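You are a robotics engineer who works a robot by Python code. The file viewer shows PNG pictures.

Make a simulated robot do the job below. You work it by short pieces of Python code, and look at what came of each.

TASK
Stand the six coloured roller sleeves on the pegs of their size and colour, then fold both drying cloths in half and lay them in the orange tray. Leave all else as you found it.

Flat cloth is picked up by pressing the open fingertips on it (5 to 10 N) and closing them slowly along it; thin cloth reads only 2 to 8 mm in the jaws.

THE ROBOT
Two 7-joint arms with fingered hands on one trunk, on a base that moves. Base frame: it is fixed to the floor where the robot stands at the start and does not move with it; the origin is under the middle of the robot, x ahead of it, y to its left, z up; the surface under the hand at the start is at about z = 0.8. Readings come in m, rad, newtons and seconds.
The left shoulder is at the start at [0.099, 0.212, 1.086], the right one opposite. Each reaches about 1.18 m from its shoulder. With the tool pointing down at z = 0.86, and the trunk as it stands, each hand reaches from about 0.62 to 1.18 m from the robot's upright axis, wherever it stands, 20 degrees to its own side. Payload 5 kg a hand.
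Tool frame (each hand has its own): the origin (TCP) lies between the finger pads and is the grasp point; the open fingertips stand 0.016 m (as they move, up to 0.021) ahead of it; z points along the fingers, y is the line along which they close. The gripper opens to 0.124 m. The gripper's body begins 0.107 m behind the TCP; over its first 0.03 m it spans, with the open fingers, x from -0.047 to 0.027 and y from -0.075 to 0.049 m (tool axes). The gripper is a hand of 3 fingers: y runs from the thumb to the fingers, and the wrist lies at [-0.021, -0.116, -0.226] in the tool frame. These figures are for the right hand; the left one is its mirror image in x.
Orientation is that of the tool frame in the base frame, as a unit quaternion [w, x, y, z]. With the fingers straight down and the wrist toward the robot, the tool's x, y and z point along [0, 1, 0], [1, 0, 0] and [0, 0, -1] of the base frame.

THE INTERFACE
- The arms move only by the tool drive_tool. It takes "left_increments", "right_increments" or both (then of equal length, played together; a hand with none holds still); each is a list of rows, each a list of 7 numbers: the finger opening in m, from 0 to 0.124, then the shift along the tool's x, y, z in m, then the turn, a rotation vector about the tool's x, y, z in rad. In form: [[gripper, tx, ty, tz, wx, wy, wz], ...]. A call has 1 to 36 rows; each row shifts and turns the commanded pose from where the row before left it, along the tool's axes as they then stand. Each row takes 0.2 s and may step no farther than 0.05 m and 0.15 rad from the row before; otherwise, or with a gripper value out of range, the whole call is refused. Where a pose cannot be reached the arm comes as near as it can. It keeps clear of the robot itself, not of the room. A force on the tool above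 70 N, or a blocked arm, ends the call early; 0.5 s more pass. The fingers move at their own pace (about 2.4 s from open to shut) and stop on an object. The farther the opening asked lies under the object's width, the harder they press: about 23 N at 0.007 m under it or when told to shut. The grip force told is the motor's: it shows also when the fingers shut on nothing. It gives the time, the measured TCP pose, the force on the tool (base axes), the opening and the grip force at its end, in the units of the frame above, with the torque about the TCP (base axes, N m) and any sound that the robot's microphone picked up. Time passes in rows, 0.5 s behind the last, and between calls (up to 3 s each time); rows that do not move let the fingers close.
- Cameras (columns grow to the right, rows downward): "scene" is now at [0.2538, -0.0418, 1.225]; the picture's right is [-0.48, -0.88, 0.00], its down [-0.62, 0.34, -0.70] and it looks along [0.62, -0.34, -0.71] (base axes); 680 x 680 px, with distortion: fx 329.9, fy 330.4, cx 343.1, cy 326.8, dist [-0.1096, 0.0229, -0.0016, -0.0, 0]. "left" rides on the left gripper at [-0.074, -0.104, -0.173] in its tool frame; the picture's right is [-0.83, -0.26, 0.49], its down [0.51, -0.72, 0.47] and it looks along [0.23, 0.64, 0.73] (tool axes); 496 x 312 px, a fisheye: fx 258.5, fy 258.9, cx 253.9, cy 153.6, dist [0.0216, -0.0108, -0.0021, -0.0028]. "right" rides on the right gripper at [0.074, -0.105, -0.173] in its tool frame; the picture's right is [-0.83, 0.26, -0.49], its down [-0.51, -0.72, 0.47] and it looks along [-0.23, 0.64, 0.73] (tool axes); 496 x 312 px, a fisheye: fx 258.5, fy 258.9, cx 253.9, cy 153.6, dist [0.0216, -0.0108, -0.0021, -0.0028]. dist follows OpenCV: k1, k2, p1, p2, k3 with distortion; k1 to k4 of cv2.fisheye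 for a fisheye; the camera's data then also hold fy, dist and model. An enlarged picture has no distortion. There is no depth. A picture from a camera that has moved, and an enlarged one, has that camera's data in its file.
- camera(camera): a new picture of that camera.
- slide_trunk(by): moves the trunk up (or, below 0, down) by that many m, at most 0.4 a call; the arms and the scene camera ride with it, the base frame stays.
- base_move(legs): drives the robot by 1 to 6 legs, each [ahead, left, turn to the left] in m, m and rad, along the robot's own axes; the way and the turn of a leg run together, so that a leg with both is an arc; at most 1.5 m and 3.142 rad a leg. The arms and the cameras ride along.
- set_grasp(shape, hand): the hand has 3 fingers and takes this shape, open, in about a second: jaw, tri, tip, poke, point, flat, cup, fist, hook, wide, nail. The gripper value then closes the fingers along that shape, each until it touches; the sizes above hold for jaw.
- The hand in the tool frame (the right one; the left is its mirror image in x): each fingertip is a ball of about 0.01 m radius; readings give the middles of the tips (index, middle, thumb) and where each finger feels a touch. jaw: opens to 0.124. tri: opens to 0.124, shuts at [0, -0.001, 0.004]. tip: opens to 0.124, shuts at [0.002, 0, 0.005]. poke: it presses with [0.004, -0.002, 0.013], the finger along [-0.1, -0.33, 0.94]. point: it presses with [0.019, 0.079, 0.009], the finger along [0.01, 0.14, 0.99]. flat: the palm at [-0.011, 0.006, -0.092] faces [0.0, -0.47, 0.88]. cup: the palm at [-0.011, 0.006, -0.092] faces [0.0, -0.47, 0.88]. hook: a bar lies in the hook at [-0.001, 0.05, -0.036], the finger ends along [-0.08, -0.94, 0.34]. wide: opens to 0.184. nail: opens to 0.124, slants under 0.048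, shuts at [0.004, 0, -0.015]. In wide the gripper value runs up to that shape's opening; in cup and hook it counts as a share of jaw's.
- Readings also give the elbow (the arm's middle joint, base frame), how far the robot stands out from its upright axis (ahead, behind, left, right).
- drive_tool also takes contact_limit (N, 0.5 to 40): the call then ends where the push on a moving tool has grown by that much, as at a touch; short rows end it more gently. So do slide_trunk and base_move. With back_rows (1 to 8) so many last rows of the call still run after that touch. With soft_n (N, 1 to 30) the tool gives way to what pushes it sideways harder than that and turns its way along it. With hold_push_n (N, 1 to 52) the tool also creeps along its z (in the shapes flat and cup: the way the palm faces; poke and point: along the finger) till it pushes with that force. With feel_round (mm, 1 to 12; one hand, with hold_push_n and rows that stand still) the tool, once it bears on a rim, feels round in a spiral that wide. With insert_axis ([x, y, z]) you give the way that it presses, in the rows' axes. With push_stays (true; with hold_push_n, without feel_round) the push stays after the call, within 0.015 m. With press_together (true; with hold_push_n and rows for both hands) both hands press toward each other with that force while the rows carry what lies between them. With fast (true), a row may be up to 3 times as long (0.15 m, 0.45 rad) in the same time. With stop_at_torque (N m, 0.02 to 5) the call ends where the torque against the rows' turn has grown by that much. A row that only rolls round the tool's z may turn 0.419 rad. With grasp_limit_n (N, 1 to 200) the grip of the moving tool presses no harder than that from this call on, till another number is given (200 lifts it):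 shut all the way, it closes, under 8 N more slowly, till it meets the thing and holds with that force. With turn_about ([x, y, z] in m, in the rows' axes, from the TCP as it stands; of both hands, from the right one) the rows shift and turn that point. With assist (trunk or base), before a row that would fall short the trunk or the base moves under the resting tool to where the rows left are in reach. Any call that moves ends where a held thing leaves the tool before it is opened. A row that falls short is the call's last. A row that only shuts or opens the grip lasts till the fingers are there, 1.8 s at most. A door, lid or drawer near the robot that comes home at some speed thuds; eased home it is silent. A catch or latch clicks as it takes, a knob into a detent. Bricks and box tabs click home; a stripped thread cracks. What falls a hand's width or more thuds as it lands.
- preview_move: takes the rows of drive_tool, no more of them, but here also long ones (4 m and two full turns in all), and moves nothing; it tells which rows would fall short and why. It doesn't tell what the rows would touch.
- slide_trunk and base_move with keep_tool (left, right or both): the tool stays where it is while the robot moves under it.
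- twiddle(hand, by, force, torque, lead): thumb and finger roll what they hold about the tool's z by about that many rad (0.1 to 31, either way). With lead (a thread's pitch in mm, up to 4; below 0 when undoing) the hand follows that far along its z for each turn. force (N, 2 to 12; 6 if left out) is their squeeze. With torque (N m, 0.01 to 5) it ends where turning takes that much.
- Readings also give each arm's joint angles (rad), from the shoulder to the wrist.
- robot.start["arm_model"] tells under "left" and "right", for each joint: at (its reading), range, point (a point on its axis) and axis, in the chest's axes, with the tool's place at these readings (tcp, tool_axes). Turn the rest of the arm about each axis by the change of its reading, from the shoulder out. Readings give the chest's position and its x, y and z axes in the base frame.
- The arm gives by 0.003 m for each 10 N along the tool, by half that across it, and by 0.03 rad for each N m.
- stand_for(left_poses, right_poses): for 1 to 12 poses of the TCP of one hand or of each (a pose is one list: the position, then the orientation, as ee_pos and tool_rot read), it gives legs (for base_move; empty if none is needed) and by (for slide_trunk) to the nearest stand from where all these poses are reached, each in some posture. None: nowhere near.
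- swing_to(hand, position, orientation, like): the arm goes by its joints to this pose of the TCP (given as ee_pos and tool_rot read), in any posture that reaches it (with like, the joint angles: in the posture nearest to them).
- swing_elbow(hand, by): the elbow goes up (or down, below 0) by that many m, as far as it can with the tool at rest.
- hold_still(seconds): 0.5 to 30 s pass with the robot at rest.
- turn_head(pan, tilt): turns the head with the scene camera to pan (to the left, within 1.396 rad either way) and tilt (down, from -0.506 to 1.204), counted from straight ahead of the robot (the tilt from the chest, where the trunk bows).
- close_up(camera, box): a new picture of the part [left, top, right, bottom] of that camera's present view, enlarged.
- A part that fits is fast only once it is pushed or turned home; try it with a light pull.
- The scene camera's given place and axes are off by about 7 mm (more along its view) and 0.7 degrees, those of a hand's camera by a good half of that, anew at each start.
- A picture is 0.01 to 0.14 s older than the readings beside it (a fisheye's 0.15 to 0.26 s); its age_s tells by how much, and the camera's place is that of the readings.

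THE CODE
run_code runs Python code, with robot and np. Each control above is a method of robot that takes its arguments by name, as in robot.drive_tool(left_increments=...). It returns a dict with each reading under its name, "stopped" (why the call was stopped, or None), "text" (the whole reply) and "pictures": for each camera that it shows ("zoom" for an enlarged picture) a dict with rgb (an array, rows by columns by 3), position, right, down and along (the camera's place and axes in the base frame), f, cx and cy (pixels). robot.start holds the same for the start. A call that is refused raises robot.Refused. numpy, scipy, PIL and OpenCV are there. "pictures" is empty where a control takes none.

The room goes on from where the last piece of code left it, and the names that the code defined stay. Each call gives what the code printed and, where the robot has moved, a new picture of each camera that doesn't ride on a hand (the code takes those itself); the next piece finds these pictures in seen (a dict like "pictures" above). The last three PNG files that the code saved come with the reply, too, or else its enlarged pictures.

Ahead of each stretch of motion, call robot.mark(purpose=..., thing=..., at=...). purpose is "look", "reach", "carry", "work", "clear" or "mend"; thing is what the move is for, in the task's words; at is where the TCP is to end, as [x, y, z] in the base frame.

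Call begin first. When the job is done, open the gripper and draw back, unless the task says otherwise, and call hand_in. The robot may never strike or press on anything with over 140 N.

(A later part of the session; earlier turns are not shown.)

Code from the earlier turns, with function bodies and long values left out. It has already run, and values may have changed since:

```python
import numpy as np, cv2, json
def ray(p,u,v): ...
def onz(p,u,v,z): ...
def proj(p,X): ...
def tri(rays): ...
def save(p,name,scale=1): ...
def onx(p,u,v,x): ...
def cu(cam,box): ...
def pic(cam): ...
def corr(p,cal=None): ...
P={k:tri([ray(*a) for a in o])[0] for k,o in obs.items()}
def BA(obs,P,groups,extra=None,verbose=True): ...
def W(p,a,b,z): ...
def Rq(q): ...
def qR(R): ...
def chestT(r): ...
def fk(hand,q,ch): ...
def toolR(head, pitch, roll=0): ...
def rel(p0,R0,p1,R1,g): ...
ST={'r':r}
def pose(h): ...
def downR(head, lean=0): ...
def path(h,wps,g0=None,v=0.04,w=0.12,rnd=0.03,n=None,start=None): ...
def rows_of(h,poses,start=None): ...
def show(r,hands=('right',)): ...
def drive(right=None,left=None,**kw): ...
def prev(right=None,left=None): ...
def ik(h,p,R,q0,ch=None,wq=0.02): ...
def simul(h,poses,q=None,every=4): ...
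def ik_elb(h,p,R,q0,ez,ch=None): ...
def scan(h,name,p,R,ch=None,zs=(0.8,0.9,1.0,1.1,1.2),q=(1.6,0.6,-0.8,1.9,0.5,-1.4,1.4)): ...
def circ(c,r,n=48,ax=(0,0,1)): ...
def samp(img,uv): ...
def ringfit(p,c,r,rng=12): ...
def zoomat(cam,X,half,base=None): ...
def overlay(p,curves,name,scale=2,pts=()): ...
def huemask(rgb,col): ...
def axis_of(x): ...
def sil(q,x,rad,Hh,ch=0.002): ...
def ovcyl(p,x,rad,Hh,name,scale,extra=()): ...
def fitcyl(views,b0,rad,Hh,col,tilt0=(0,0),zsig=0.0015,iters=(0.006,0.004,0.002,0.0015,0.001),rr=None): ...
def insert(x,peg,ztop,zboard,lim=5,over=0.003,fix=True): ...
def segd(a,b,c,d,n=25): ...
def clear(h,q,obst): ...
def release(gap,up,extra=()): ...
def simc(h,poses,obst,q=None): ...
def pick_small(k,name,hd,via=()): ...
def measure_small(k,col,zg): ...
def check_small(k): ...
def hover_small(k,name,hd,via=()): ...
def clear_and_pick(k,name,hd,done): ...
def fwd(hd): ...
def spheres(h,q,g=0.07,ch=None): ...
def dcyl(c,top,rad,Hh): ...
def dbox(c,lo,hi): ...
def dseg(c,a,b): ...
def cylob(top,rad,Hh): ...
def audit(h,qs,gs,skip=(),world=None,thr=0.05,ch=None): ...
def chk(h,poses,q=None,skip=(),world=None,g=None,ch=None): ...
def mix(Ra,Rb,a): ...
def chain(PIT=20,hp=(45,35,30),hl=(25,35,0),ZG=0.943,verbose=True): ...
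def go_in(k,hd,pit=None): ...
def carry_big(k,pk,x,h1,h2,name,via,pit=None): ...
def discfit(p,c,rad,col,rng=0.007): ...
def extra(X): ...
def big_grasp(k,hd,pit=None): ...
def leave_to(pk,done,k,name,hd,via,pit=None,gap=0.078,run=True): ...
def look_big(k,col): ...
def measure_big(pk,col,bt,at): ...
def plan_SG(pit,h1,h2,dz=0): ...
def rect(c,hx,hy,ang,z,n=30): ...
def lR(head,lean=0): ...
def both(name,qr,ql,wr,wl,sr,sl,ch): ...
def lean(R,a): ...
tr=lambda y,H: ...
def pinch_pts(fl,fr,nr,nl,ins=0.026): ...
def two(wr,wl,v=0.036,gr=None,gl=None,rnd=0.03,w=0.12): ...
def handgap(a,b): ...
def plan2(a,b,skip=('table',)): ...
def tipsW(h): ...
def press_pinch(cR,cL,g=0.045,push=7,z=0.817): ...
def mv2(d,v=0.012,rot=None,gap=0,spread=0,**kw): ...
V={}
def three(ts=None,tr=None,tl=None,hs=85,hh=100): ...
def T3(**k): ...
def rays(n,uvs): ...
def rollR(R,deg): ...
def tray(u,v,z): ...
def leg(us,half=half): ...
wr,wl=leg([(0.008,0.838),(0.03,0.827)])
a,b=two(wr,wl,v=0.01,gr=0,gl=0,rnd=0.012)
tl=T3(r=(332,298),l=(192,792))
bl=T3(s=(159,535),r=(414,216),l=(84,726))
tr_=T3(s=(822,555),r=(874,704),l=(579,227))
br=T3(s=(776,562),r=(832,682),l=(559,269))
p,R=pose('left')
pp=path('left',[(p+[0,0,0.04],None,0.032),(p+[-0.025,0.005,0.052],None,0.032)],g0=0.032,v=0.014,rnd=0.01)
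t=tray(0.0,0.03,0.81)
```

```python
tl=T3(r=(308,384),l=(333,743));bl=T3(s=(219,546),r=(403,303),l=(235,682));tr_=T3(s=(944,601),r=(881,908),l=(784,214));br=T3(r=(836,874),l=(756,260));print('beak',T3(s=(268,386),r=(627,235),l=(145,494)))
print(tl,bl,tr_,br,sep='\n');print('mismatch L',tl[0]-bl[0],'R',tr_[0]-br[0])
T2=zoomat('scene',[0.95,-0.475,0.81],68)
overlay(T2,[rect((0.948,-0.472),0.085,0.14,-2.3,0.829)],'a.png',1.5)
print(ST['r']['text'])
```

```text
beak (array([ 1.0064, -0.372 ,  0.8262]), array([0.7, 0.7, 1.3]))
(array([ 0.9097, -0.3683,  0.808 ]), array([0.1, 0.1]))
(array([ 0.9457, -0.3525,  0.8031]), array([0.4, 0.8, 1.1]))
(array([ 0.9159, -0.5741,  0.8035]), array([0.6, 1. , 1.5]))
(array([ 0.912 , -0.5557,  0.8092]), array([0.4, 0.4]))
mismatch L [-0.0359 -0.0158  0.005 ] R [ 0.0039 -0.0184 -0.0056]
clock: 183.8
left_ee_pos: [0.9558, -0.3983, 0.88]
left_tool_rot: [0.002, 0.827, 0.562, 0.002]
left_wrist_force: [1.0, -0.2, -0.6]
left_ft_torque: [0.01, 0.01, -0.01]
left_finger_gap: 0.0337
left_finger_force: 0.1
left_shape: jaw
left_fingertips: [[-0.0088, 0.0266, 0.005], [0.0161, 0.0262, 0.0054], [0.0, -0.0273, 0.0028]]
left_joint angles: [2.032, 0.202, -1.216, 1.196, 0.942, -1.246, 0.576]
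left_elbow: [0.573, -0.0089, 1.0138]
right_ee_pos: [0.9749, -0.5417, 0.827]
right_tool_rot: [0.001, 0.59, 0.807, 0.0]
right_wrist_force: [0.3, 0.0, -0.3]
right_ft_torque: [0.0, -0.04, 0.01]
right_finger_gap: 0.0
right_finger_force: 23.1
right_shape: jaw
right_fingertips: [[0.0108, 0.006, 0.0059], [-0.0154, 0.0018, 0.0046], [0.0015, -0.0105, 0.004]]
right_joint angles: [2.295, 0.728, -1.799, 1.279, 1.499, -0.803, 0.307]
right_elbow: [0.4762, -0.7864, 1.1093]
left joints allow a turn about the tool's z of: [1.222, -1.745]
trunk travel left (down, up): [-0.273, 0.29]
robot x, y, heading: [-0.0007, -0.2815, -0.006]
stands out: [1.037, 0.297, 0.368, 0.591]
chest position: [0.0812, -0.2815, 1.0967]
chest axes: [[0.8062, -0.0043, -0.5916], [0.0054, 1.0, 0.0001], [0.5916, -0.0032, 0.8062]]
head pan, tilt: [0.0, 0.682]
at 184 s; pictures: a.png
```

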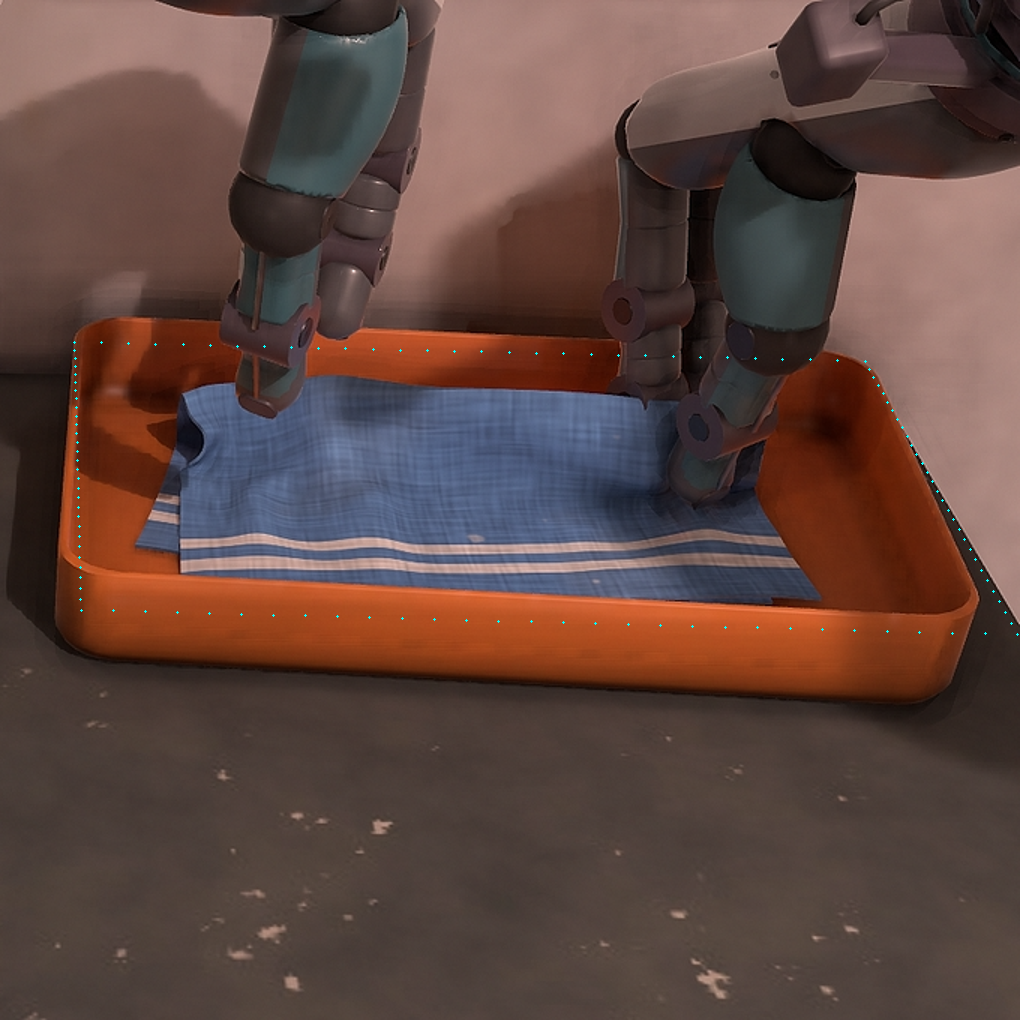

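```python
RT=downR(-20,15);th=np.array([0,-0.0268,0.0035])
tg=np.array([0.922,-0.386,0.822])-RT@th
pp=path('left',[(tg+[0,0,0.03],RT,0.032),(tg,RT,0.032)],g0=0.032,v=0.012,w=0.08,rnd=0.01)
chk('left',pp,skip=('table',));handgap([(pose('right')[0],pose('right')[1],0)]*len(pp),pp)
pp=[(a_,b_,0.032) for a_,b_,_ in pp]
robot.mark(purpose='mend',thing='blue drying cloth: slide the top corner onto the lower one',at=(tg+[0.026,0.011,-0.006]).tolist())
r=drive(left=rows_of('left',pp),contact_limit=3)
print([np.round(t,4) for t in tipsW('left')])
t=tray(0.0,0.07,0.81);three(t,t,t,57,80)
```

```text
near: {} | joint margin 0.60 j2 | max step 0.08 | q [ 1.89  0.32 -1.24  1.44  0.62 -1.06  0.81] elb [0.55 0.05 0.95]
  between hands (0.038, 'cam', 'cam', 0)
t 186.6 stopped: None
left pos [0.9469, -0.396, 0.8316] rot [0.107, 0.813, 0.568, 0.074] F [0.2, 0.0, 0.0] gap 0.0337 grip 0.0 elbow [0.5437, 0.0457, 0.9551] q [1.899, 0.321, -1.25, 1.442, 0.632, -1.063, 0.815]
   left joints allow a turn about the tool's z of : [1.92, -1.222]
[array([ 0.9692, -0.4135,  0.8336]), array([ 0.9775, -0.3901,  0.8331]), array([ 0.9228, -0.3872,  0.8219])]
at 187 s; pictures: scene, a.png, b.png, c.png
```

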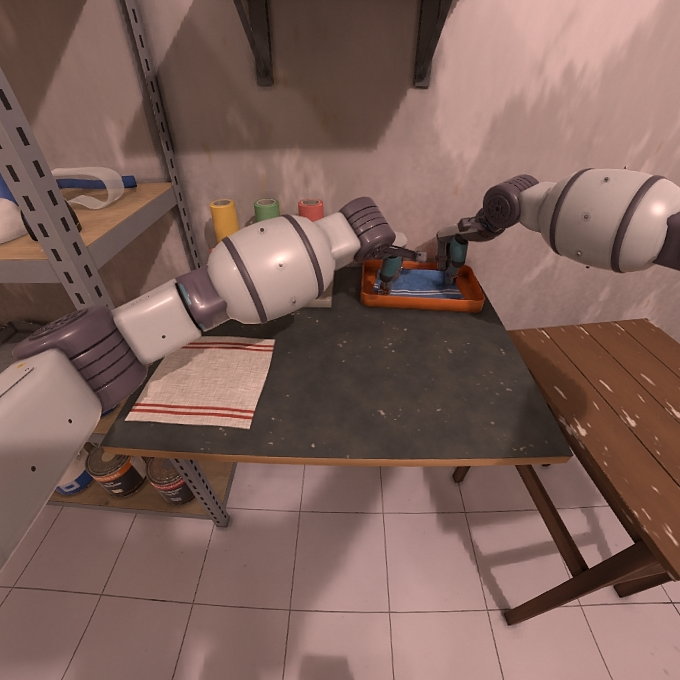

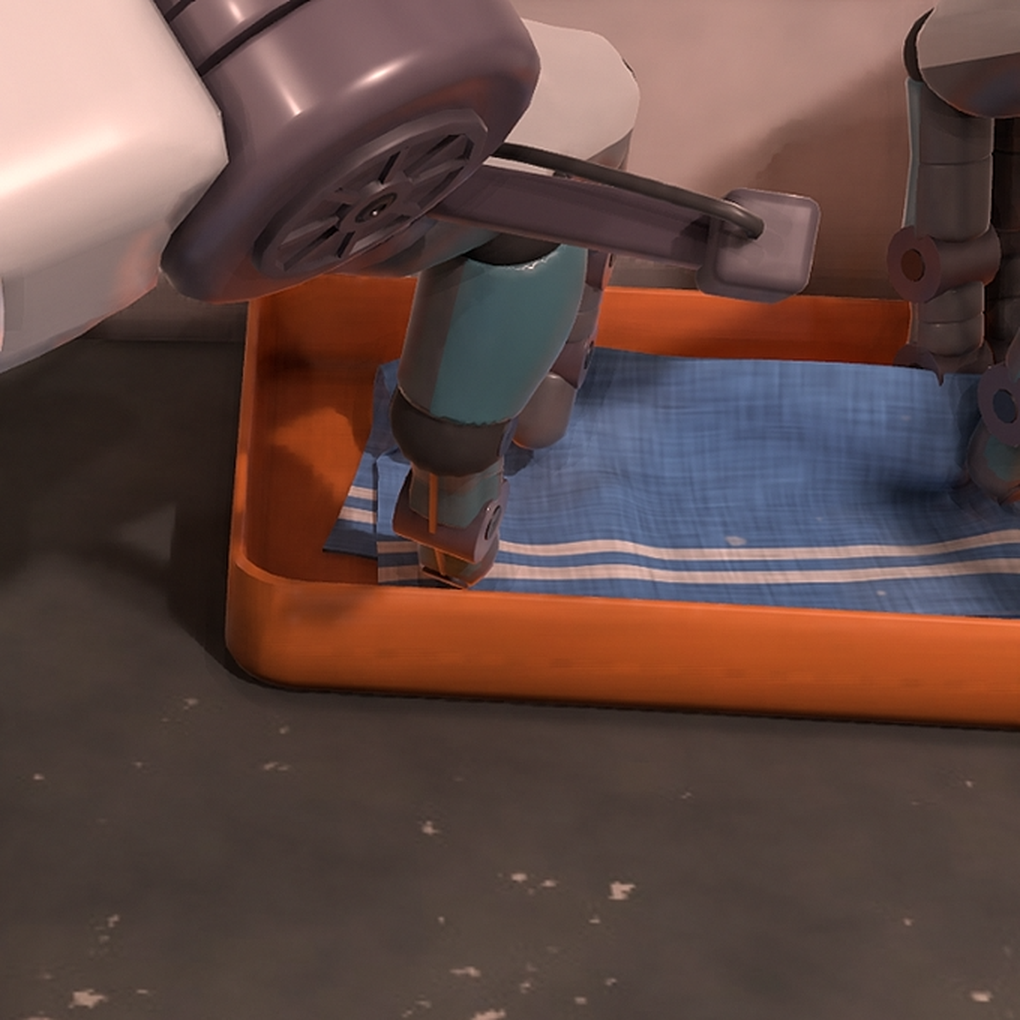

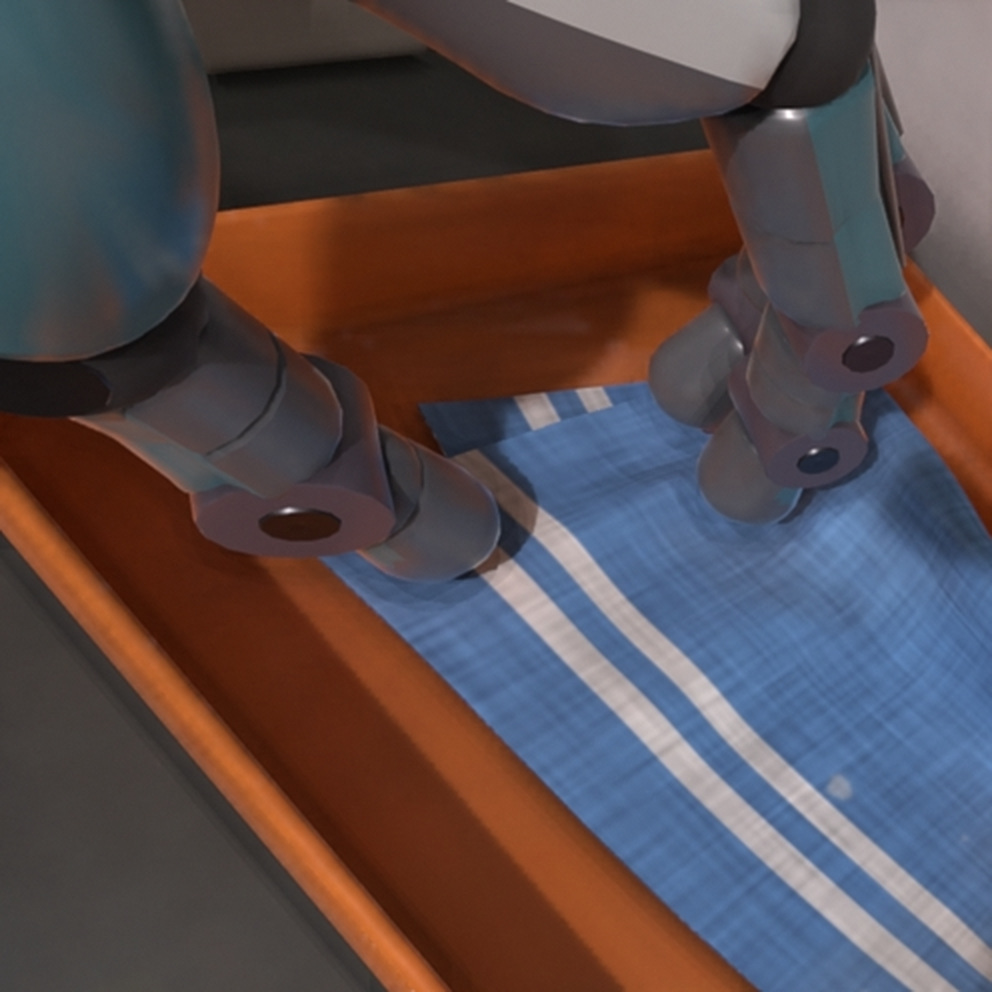

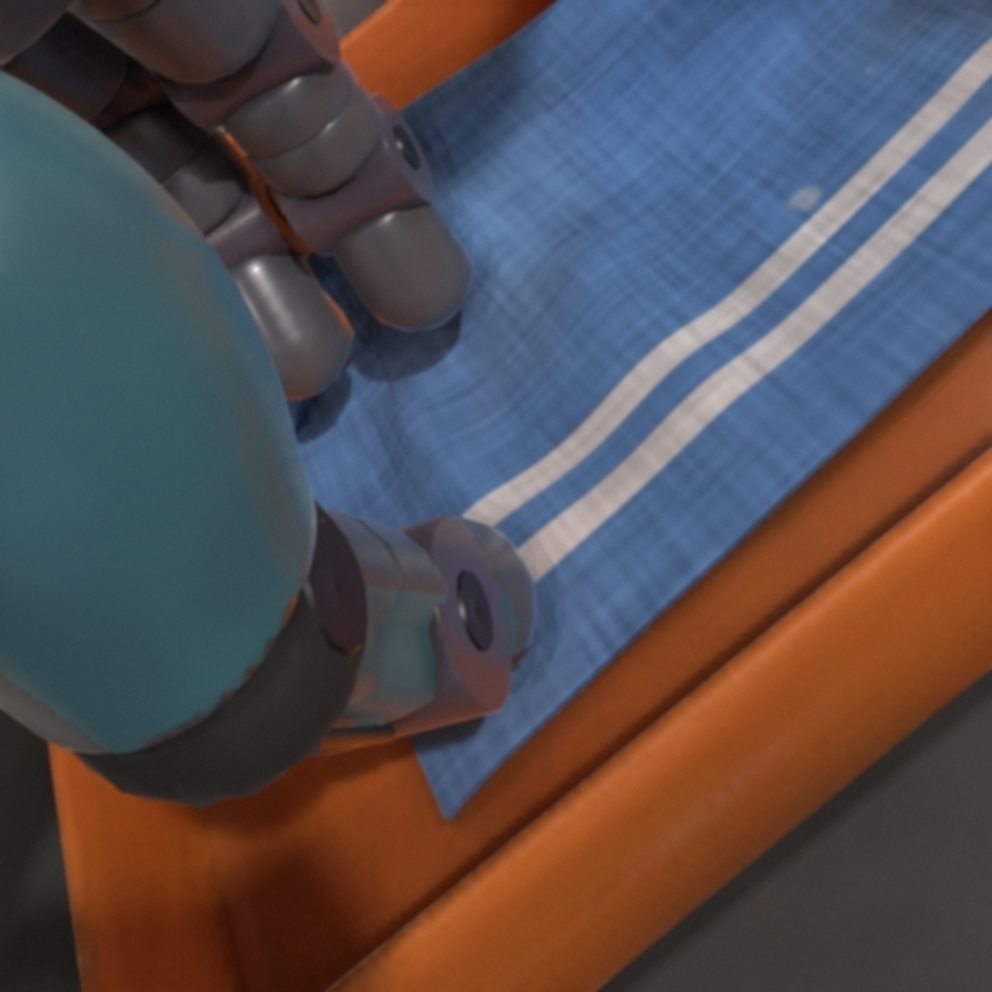

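```python
print(pose('left'),pose('right'))
print(tipsW('left'))
print({k:np.round(v,3) for k,v in P.items()})
```

```text
(array([ 0.9469, -0.396 ,  0.8316]), array([[ 0.3441,  0.9073,  0.2418],
       [ 0.9389, -0.3322, -0.0899],
       [-0.0012,  0.2579, -0.9662]])) (array([ 0.9749, -0.5416,  0.8271]), array([[-0.3033,  0.9529,  0.0016],
       [ 0.9529,  0.3033, -0.0012],
       [-0.0016,  0.0012, -1.    ]]))
[array([ 0.9692, -0.4135,  0.8336]), array([ 0.9775, -0.3901,  0.8331]), array([ 0.9228, -0.3872,  0.8219])]
{'PY': array([ 1.009, -0.009,  0.912]), 'PG': array([ 1.007, -0.109,  0.912]), 'PR': array([ 1.005, -0.209,  0.912]), 'pr': array([ 0.924, -0.008,  0.882]), 'py': array([ 0.923, -0.108,  0.882]), 'pg': array([ 0.921, -0.207,  0.882]), 'sg': array([ 0.835, -0.014,  0.897]), 'sy': array([ 0.849, -0.123,  0.897]), 'w2': array([ 0.77 , -0.145,  0.799]), 'b1': array([ 0.772, -0.182,  0.799]), 'sr': array([ 0.697, -0.418,  0.897]), 'SG': array([ 0.799, -0.502,  0.972]), 'SY': array([ 0.649, -0.498,  0.972]), 'b2': array([ 0.763, -0.39 ,  0.799]), 'SR': array([ 0.558, -0.526,  0.973]), 'b3': array([ 0.555, -0.382,  0.799]), 'b4': array([ 0.562, -0.173,  0.799]), 'w3': array([ 0.561, -0.137,  0.799]), 'w1': array([0.778, 0.063, 0.799]), 'w4': array([0.568, 0.071, 0.799]), 'bdFR': array([ 0.881, -0.255,  0.821]), 'dPY': array([ 1.009, -0.009,  0.823]), 'dPG': array([ 1.007, -0.109,  0.823]), 'dPR': array([ 1.006, -0.209,  0.823]), 'dpr': array([ 0.925, -0.008,  0.823]), 'dpy': array([ 0.923, -0.108,  0.823]), 'dpg': array([ 0.921, -0.207,  0.823])}
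at 187 s; pictures: none, as the robot has not moved
```

```python
three(ts=np.array([0.94,-0.45,0.81]),tr=np.array([0.93,-0.38,0.81]),tl=np.array([0.93,-0.40,0.81]),hs=85,hh=100)
```

```text
at 190 s; pictures: a.png, b.png, c.png
```

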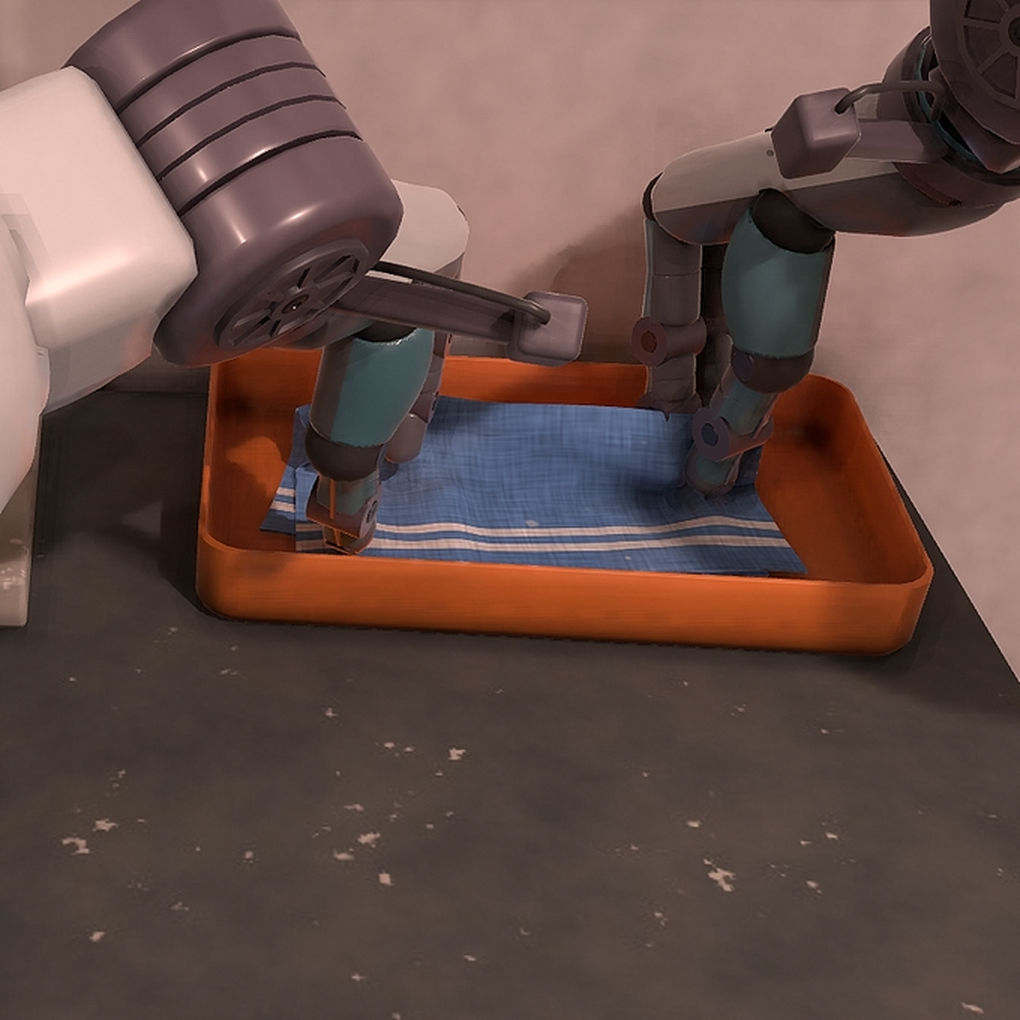

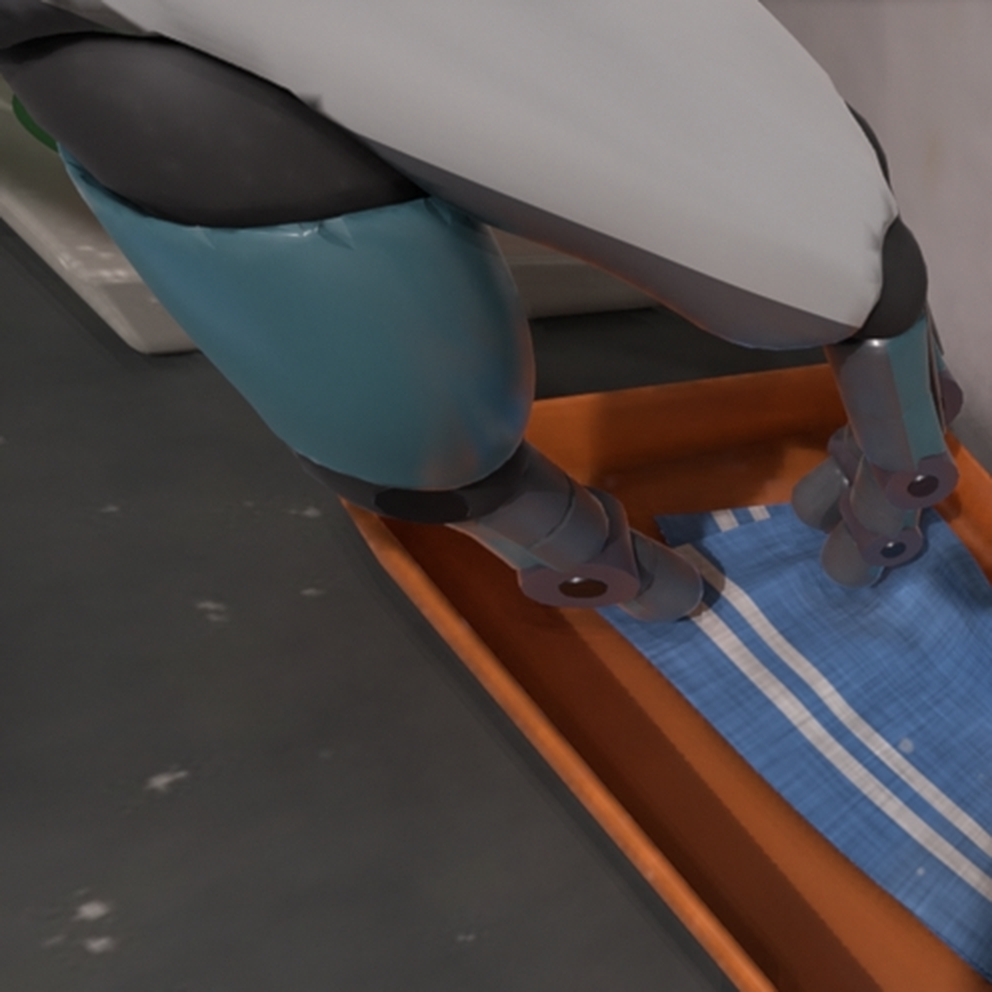

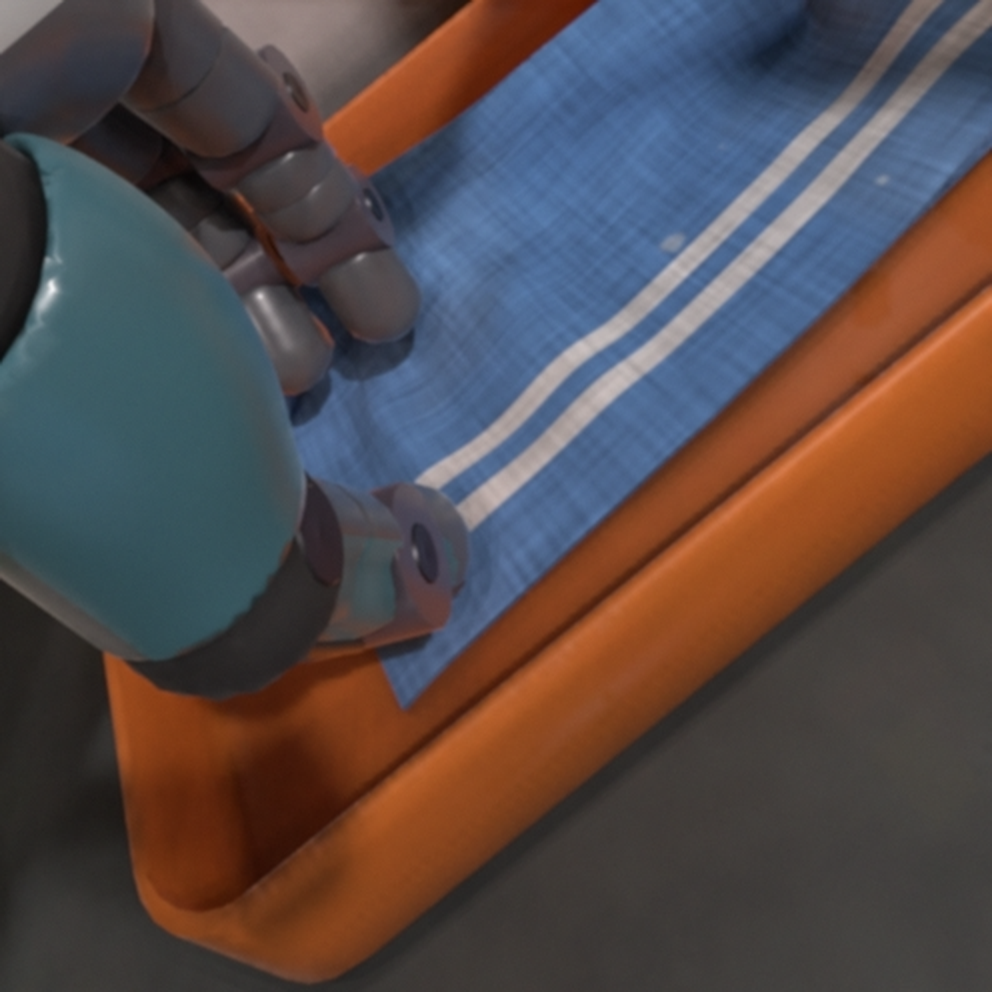

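```python
S0=dict(V)
p,R=pose('left');g=0.032
robot.mark(purpose="work",thing="blue drying cloth",at=[0.973,-0.385,0.825])
d=np.array([0.026,0.011,0])
dt=R.T@d
rows=[[g,*(R.T@np.array([0,0,-0.002])),0,0,0]]*2+[[g,0,0,0,0,0,0]]*3+[[g,*(dt/10),0,0,0]]*5
r=drive(left=rows,hold_push_n=1.5)
print(r['text'][:900])
print(tipsW('left'))
three(ts=np.array([0.94,-0.45,0.81]),tr=np.array([0.93,-0.38,0.81]),tl=np.array([0.93,-0.40,0.81]),hs=85,hh=100)
```

```text
t 192.7 stopped: None
left pos [0.9571, -0.3889, 0.8286] rot [0.106, 0.813, 0.568, 0.073] F [0.3, 0.3, 0.9] gap 0.0323 grip 0.0 elbow [0.5492, 0.0407, 0.9571] q [1.897, 0.316, -1.244, 1.401, 0.644, -1.038, 0.787]
   left joints allow a turn about the tool's z of : [1.92, -1.222]
clock: 192.7
left_ee_pos: [0.9571, -0.3889, 0.8286]
left_tool_rot: [0.106, 0.813, 0.568, 0.073]
left_wrist_force: [0.3, 0.3, 0.9]
left_ft_torque: [0.02, 0.0, -0.04]
left_finger_gap: 0.0323
left_finger_force: 0.0
left_shape: jaw
left_fingertips: [[-0.0088, 0.0266, 0.005], [0.0161, 0.0262, 0.0054], [0.0004, -0.0266, 0.0037]]
left_joint angles: [1.897, 0.316, -1.244, 1.401, 0.644, -1.038, 0.787]
left_elbow: [0.5492, 0.0407, 0.9571]
right_ee_pos: [0.9748, -0.5415, 0.8271]
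right_tool_rot: [0.001, 0.59, 0.807, 0.0]
right_wrist_force: [0.6, -0.3, 0.0]
right_ft_torque: [0.01, 0.04, 0.02]
right_finger_gap: 0.0
right_finger_force: 22.5
right_shape: jaw
right_fingertips: [[0.0108, 0.006, 0.0059], [-0.0154, 0.0018, 0.0046], [0.0015, -0.0105, 0.004]]
right_joint angles: [2.295, 0.728, -1.801, 1.279, 1.499, -0.801, 0.309]
right_elbow: [0.4767, -0.7886, 1.1118]
left joints allow a turn about the tool's
[array([ 0.9794, -0.4065,  0.8306]), array([ 0.9877, -0.383 ,  0.83  ]), array([ 0.934 , -0.38  ,  0.8182])]
at 193 s; pictures: scene, a.png, b.png, c.png
```

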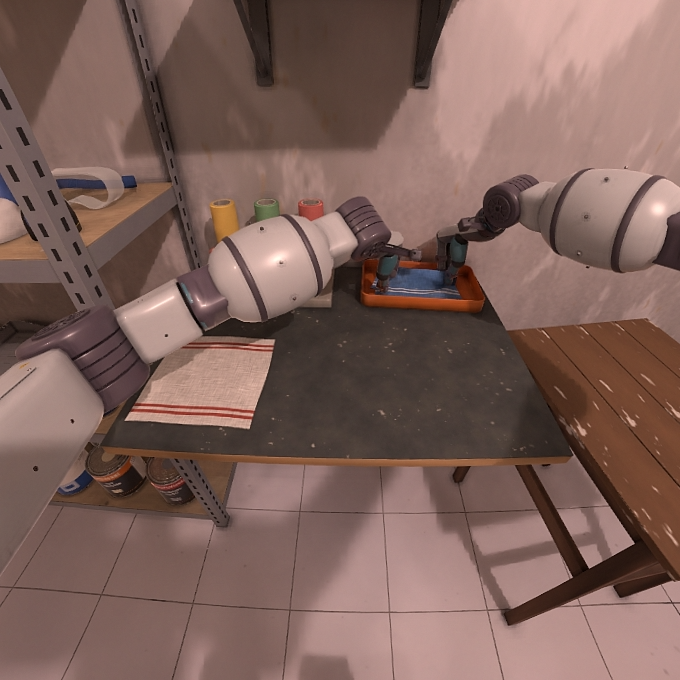

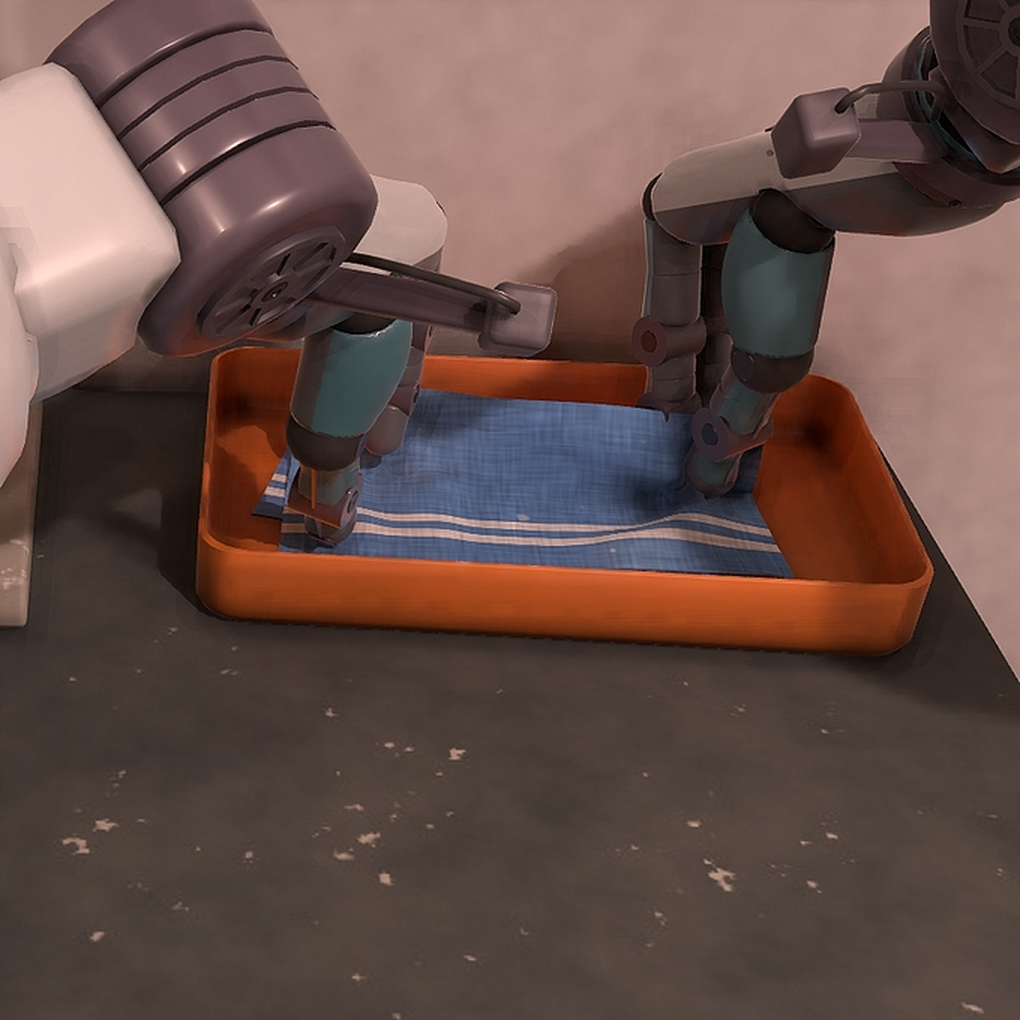

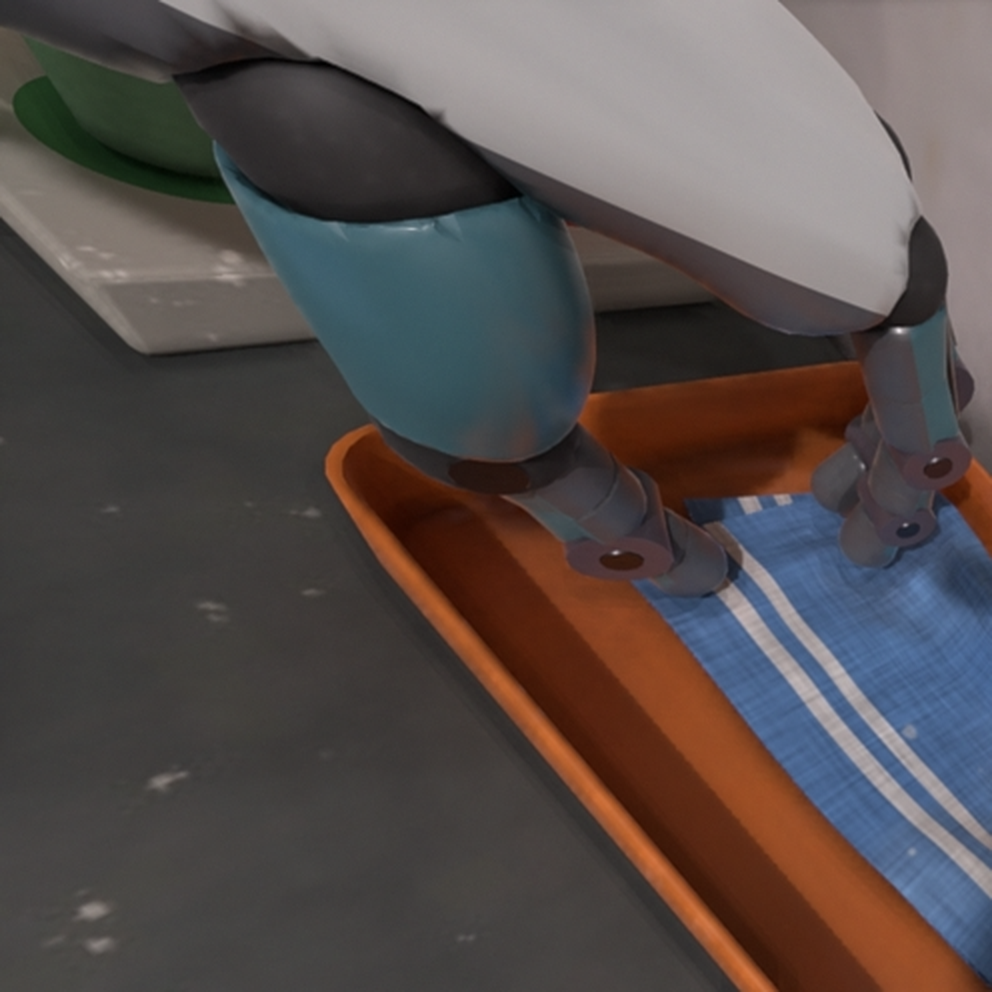

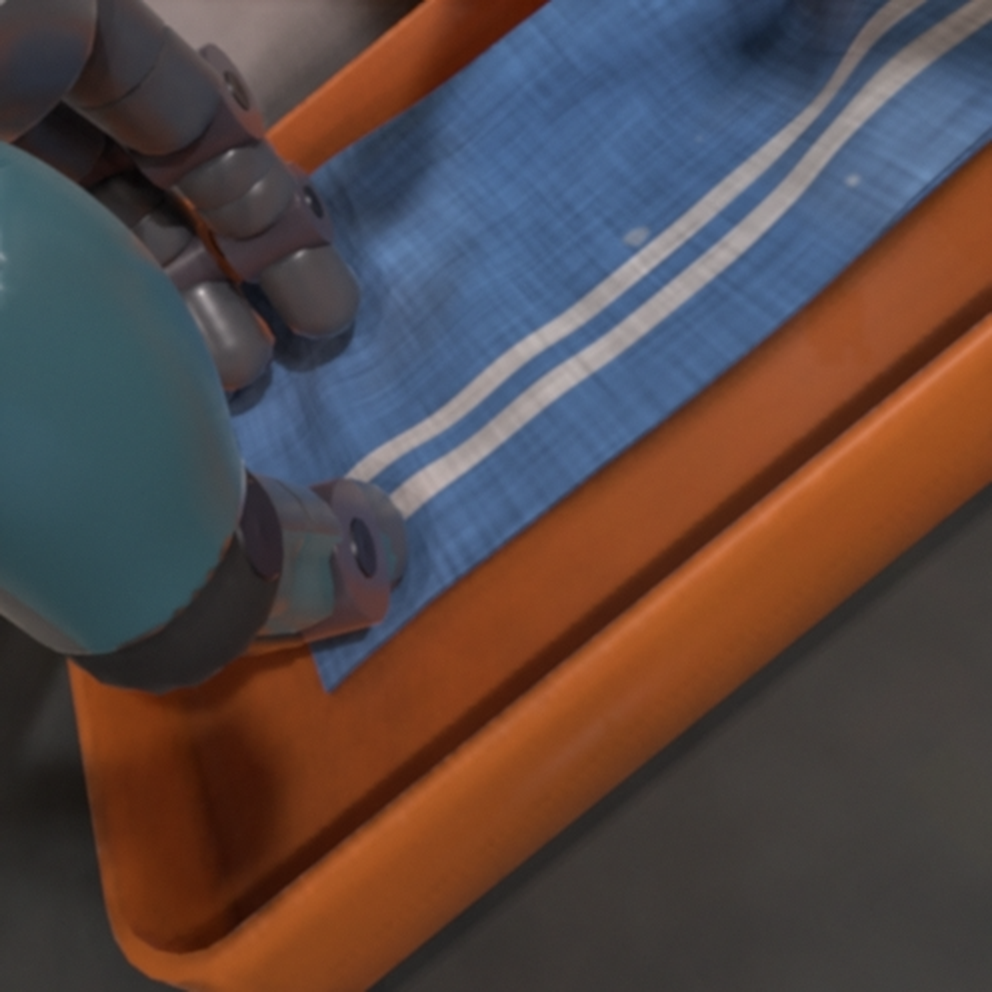

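```python
bl=T3(s=(252,513),r=(685,499));print('bottom-left',bl)
def onV(n,u,v,z):
    sc={'s':1.5,'r':2,'l':2}[n];return onz(corr(V[n]),(u+.5)/sc-.5,(v+.5)/sc-.5,z)
print('top-left',onV('l',330,692,0.805))
Vn=dict(V);V.update(S0)
print('before: bottom-left',T3(s=(260,530),r=(655,514)),'top-left',onV('l',406,709,0.805))
V.update(Vn)
a=zoomat('scene',np.array([0.95,-0.37,0.81]),35);save(a,'a.png',1.5)
b=zoomat('right',np.array([0.96,-0.36,0.81]),40);save(b,'b.png',2)
c=zoomat('left',np.array([0.94,-0.55,0.81]),70);save(c,'c.png',2)
```

```text
bottom-left (array([ 0.9577, -0.3495,  0.8035]), array([0.2, 0.2]))
top-left [ 0.9243 -0.3606  0.805 ]
before: bottom-left (array([ 0.9457, -0.3518,  0.8033]), array([0.8, 0.8])) top-left [ 0.9094 -0.3668  0.805 ]
at 198 s; pictures: a.png, b.png, c.png
```

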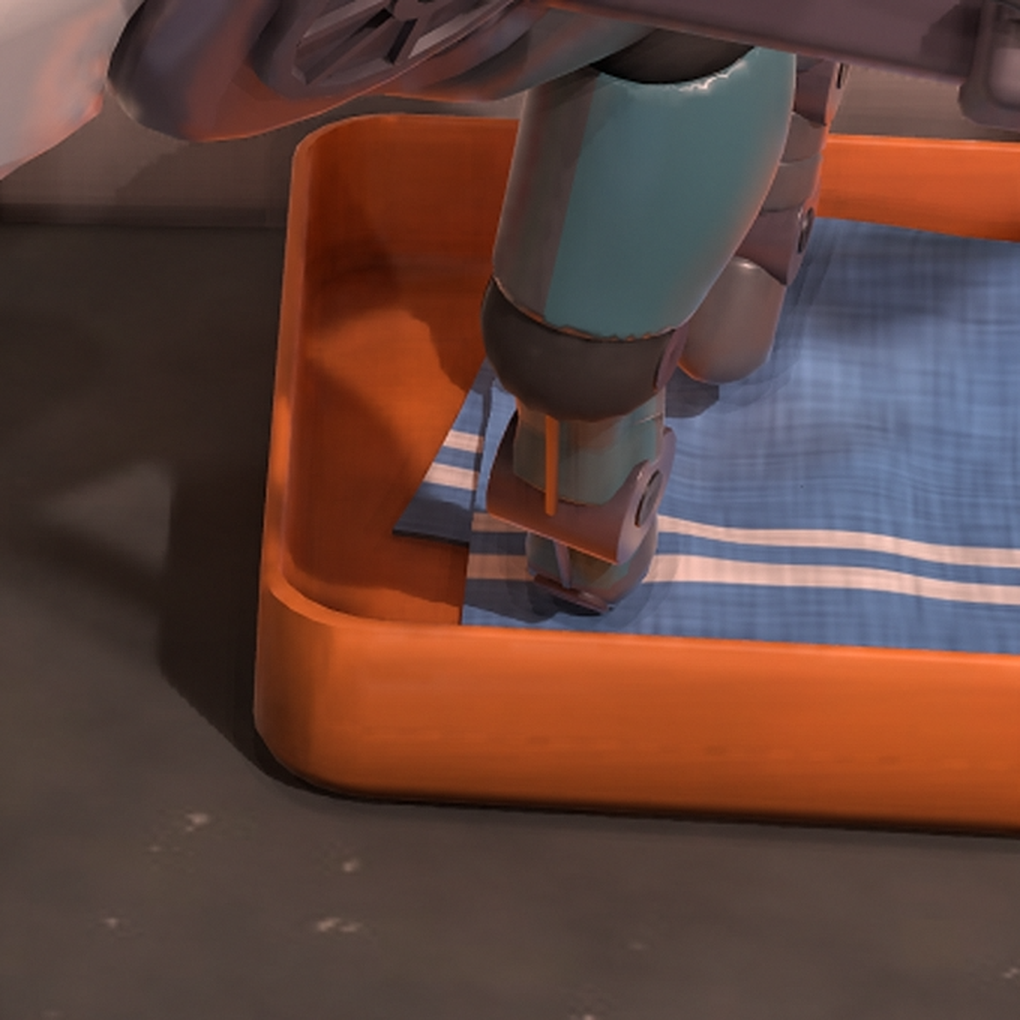

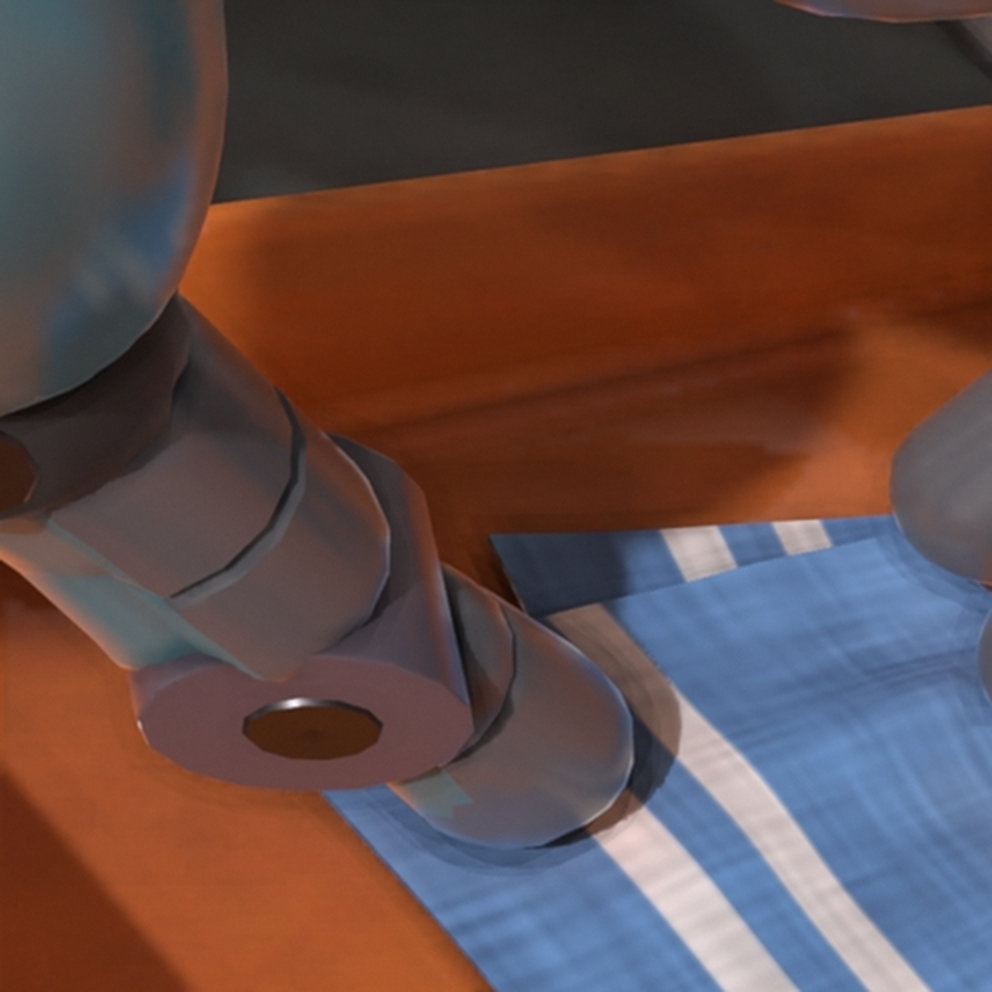

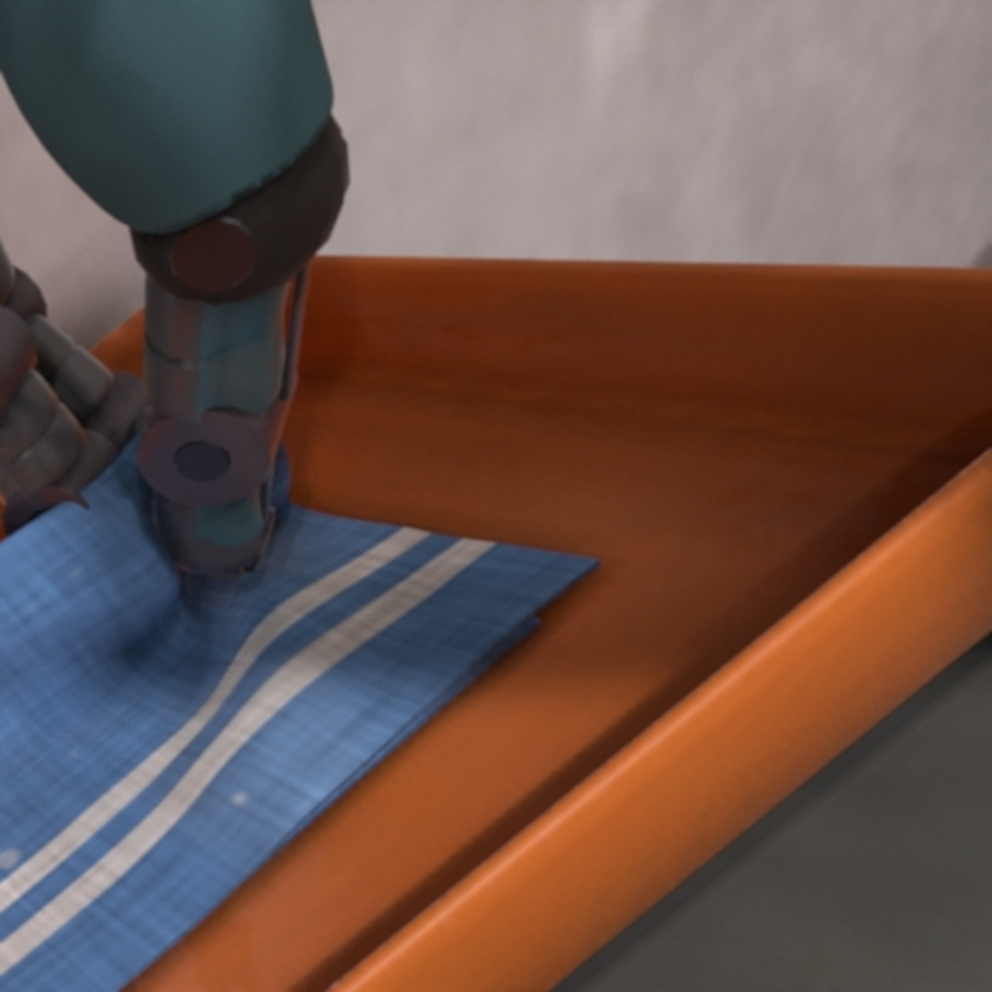

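```python
a=zoomat('scene',np.array([1.0,-0.45,0.82]),55);save(a,'a.png',1.5)
b=zoomat('right',np.array([1.0,-0.42,0.82]),100);save(b,'b.png',2)
c=zoomat('left',np.array([1.0,-0.47,0.82]),80);save(c,'c.png',2)
V['s'],V['r'],V['l']=a,b,c
for n in 'srl': print(n,np.round(corr(V[n])['position'],3))
```

```text
s [ 0.27  -0.277  1.236]
r [ 0.852 -0.501  1.008]
l [ 0.8   -0.41   0.967]
at 202 s; pictures: a.png, b.png, c.png
```

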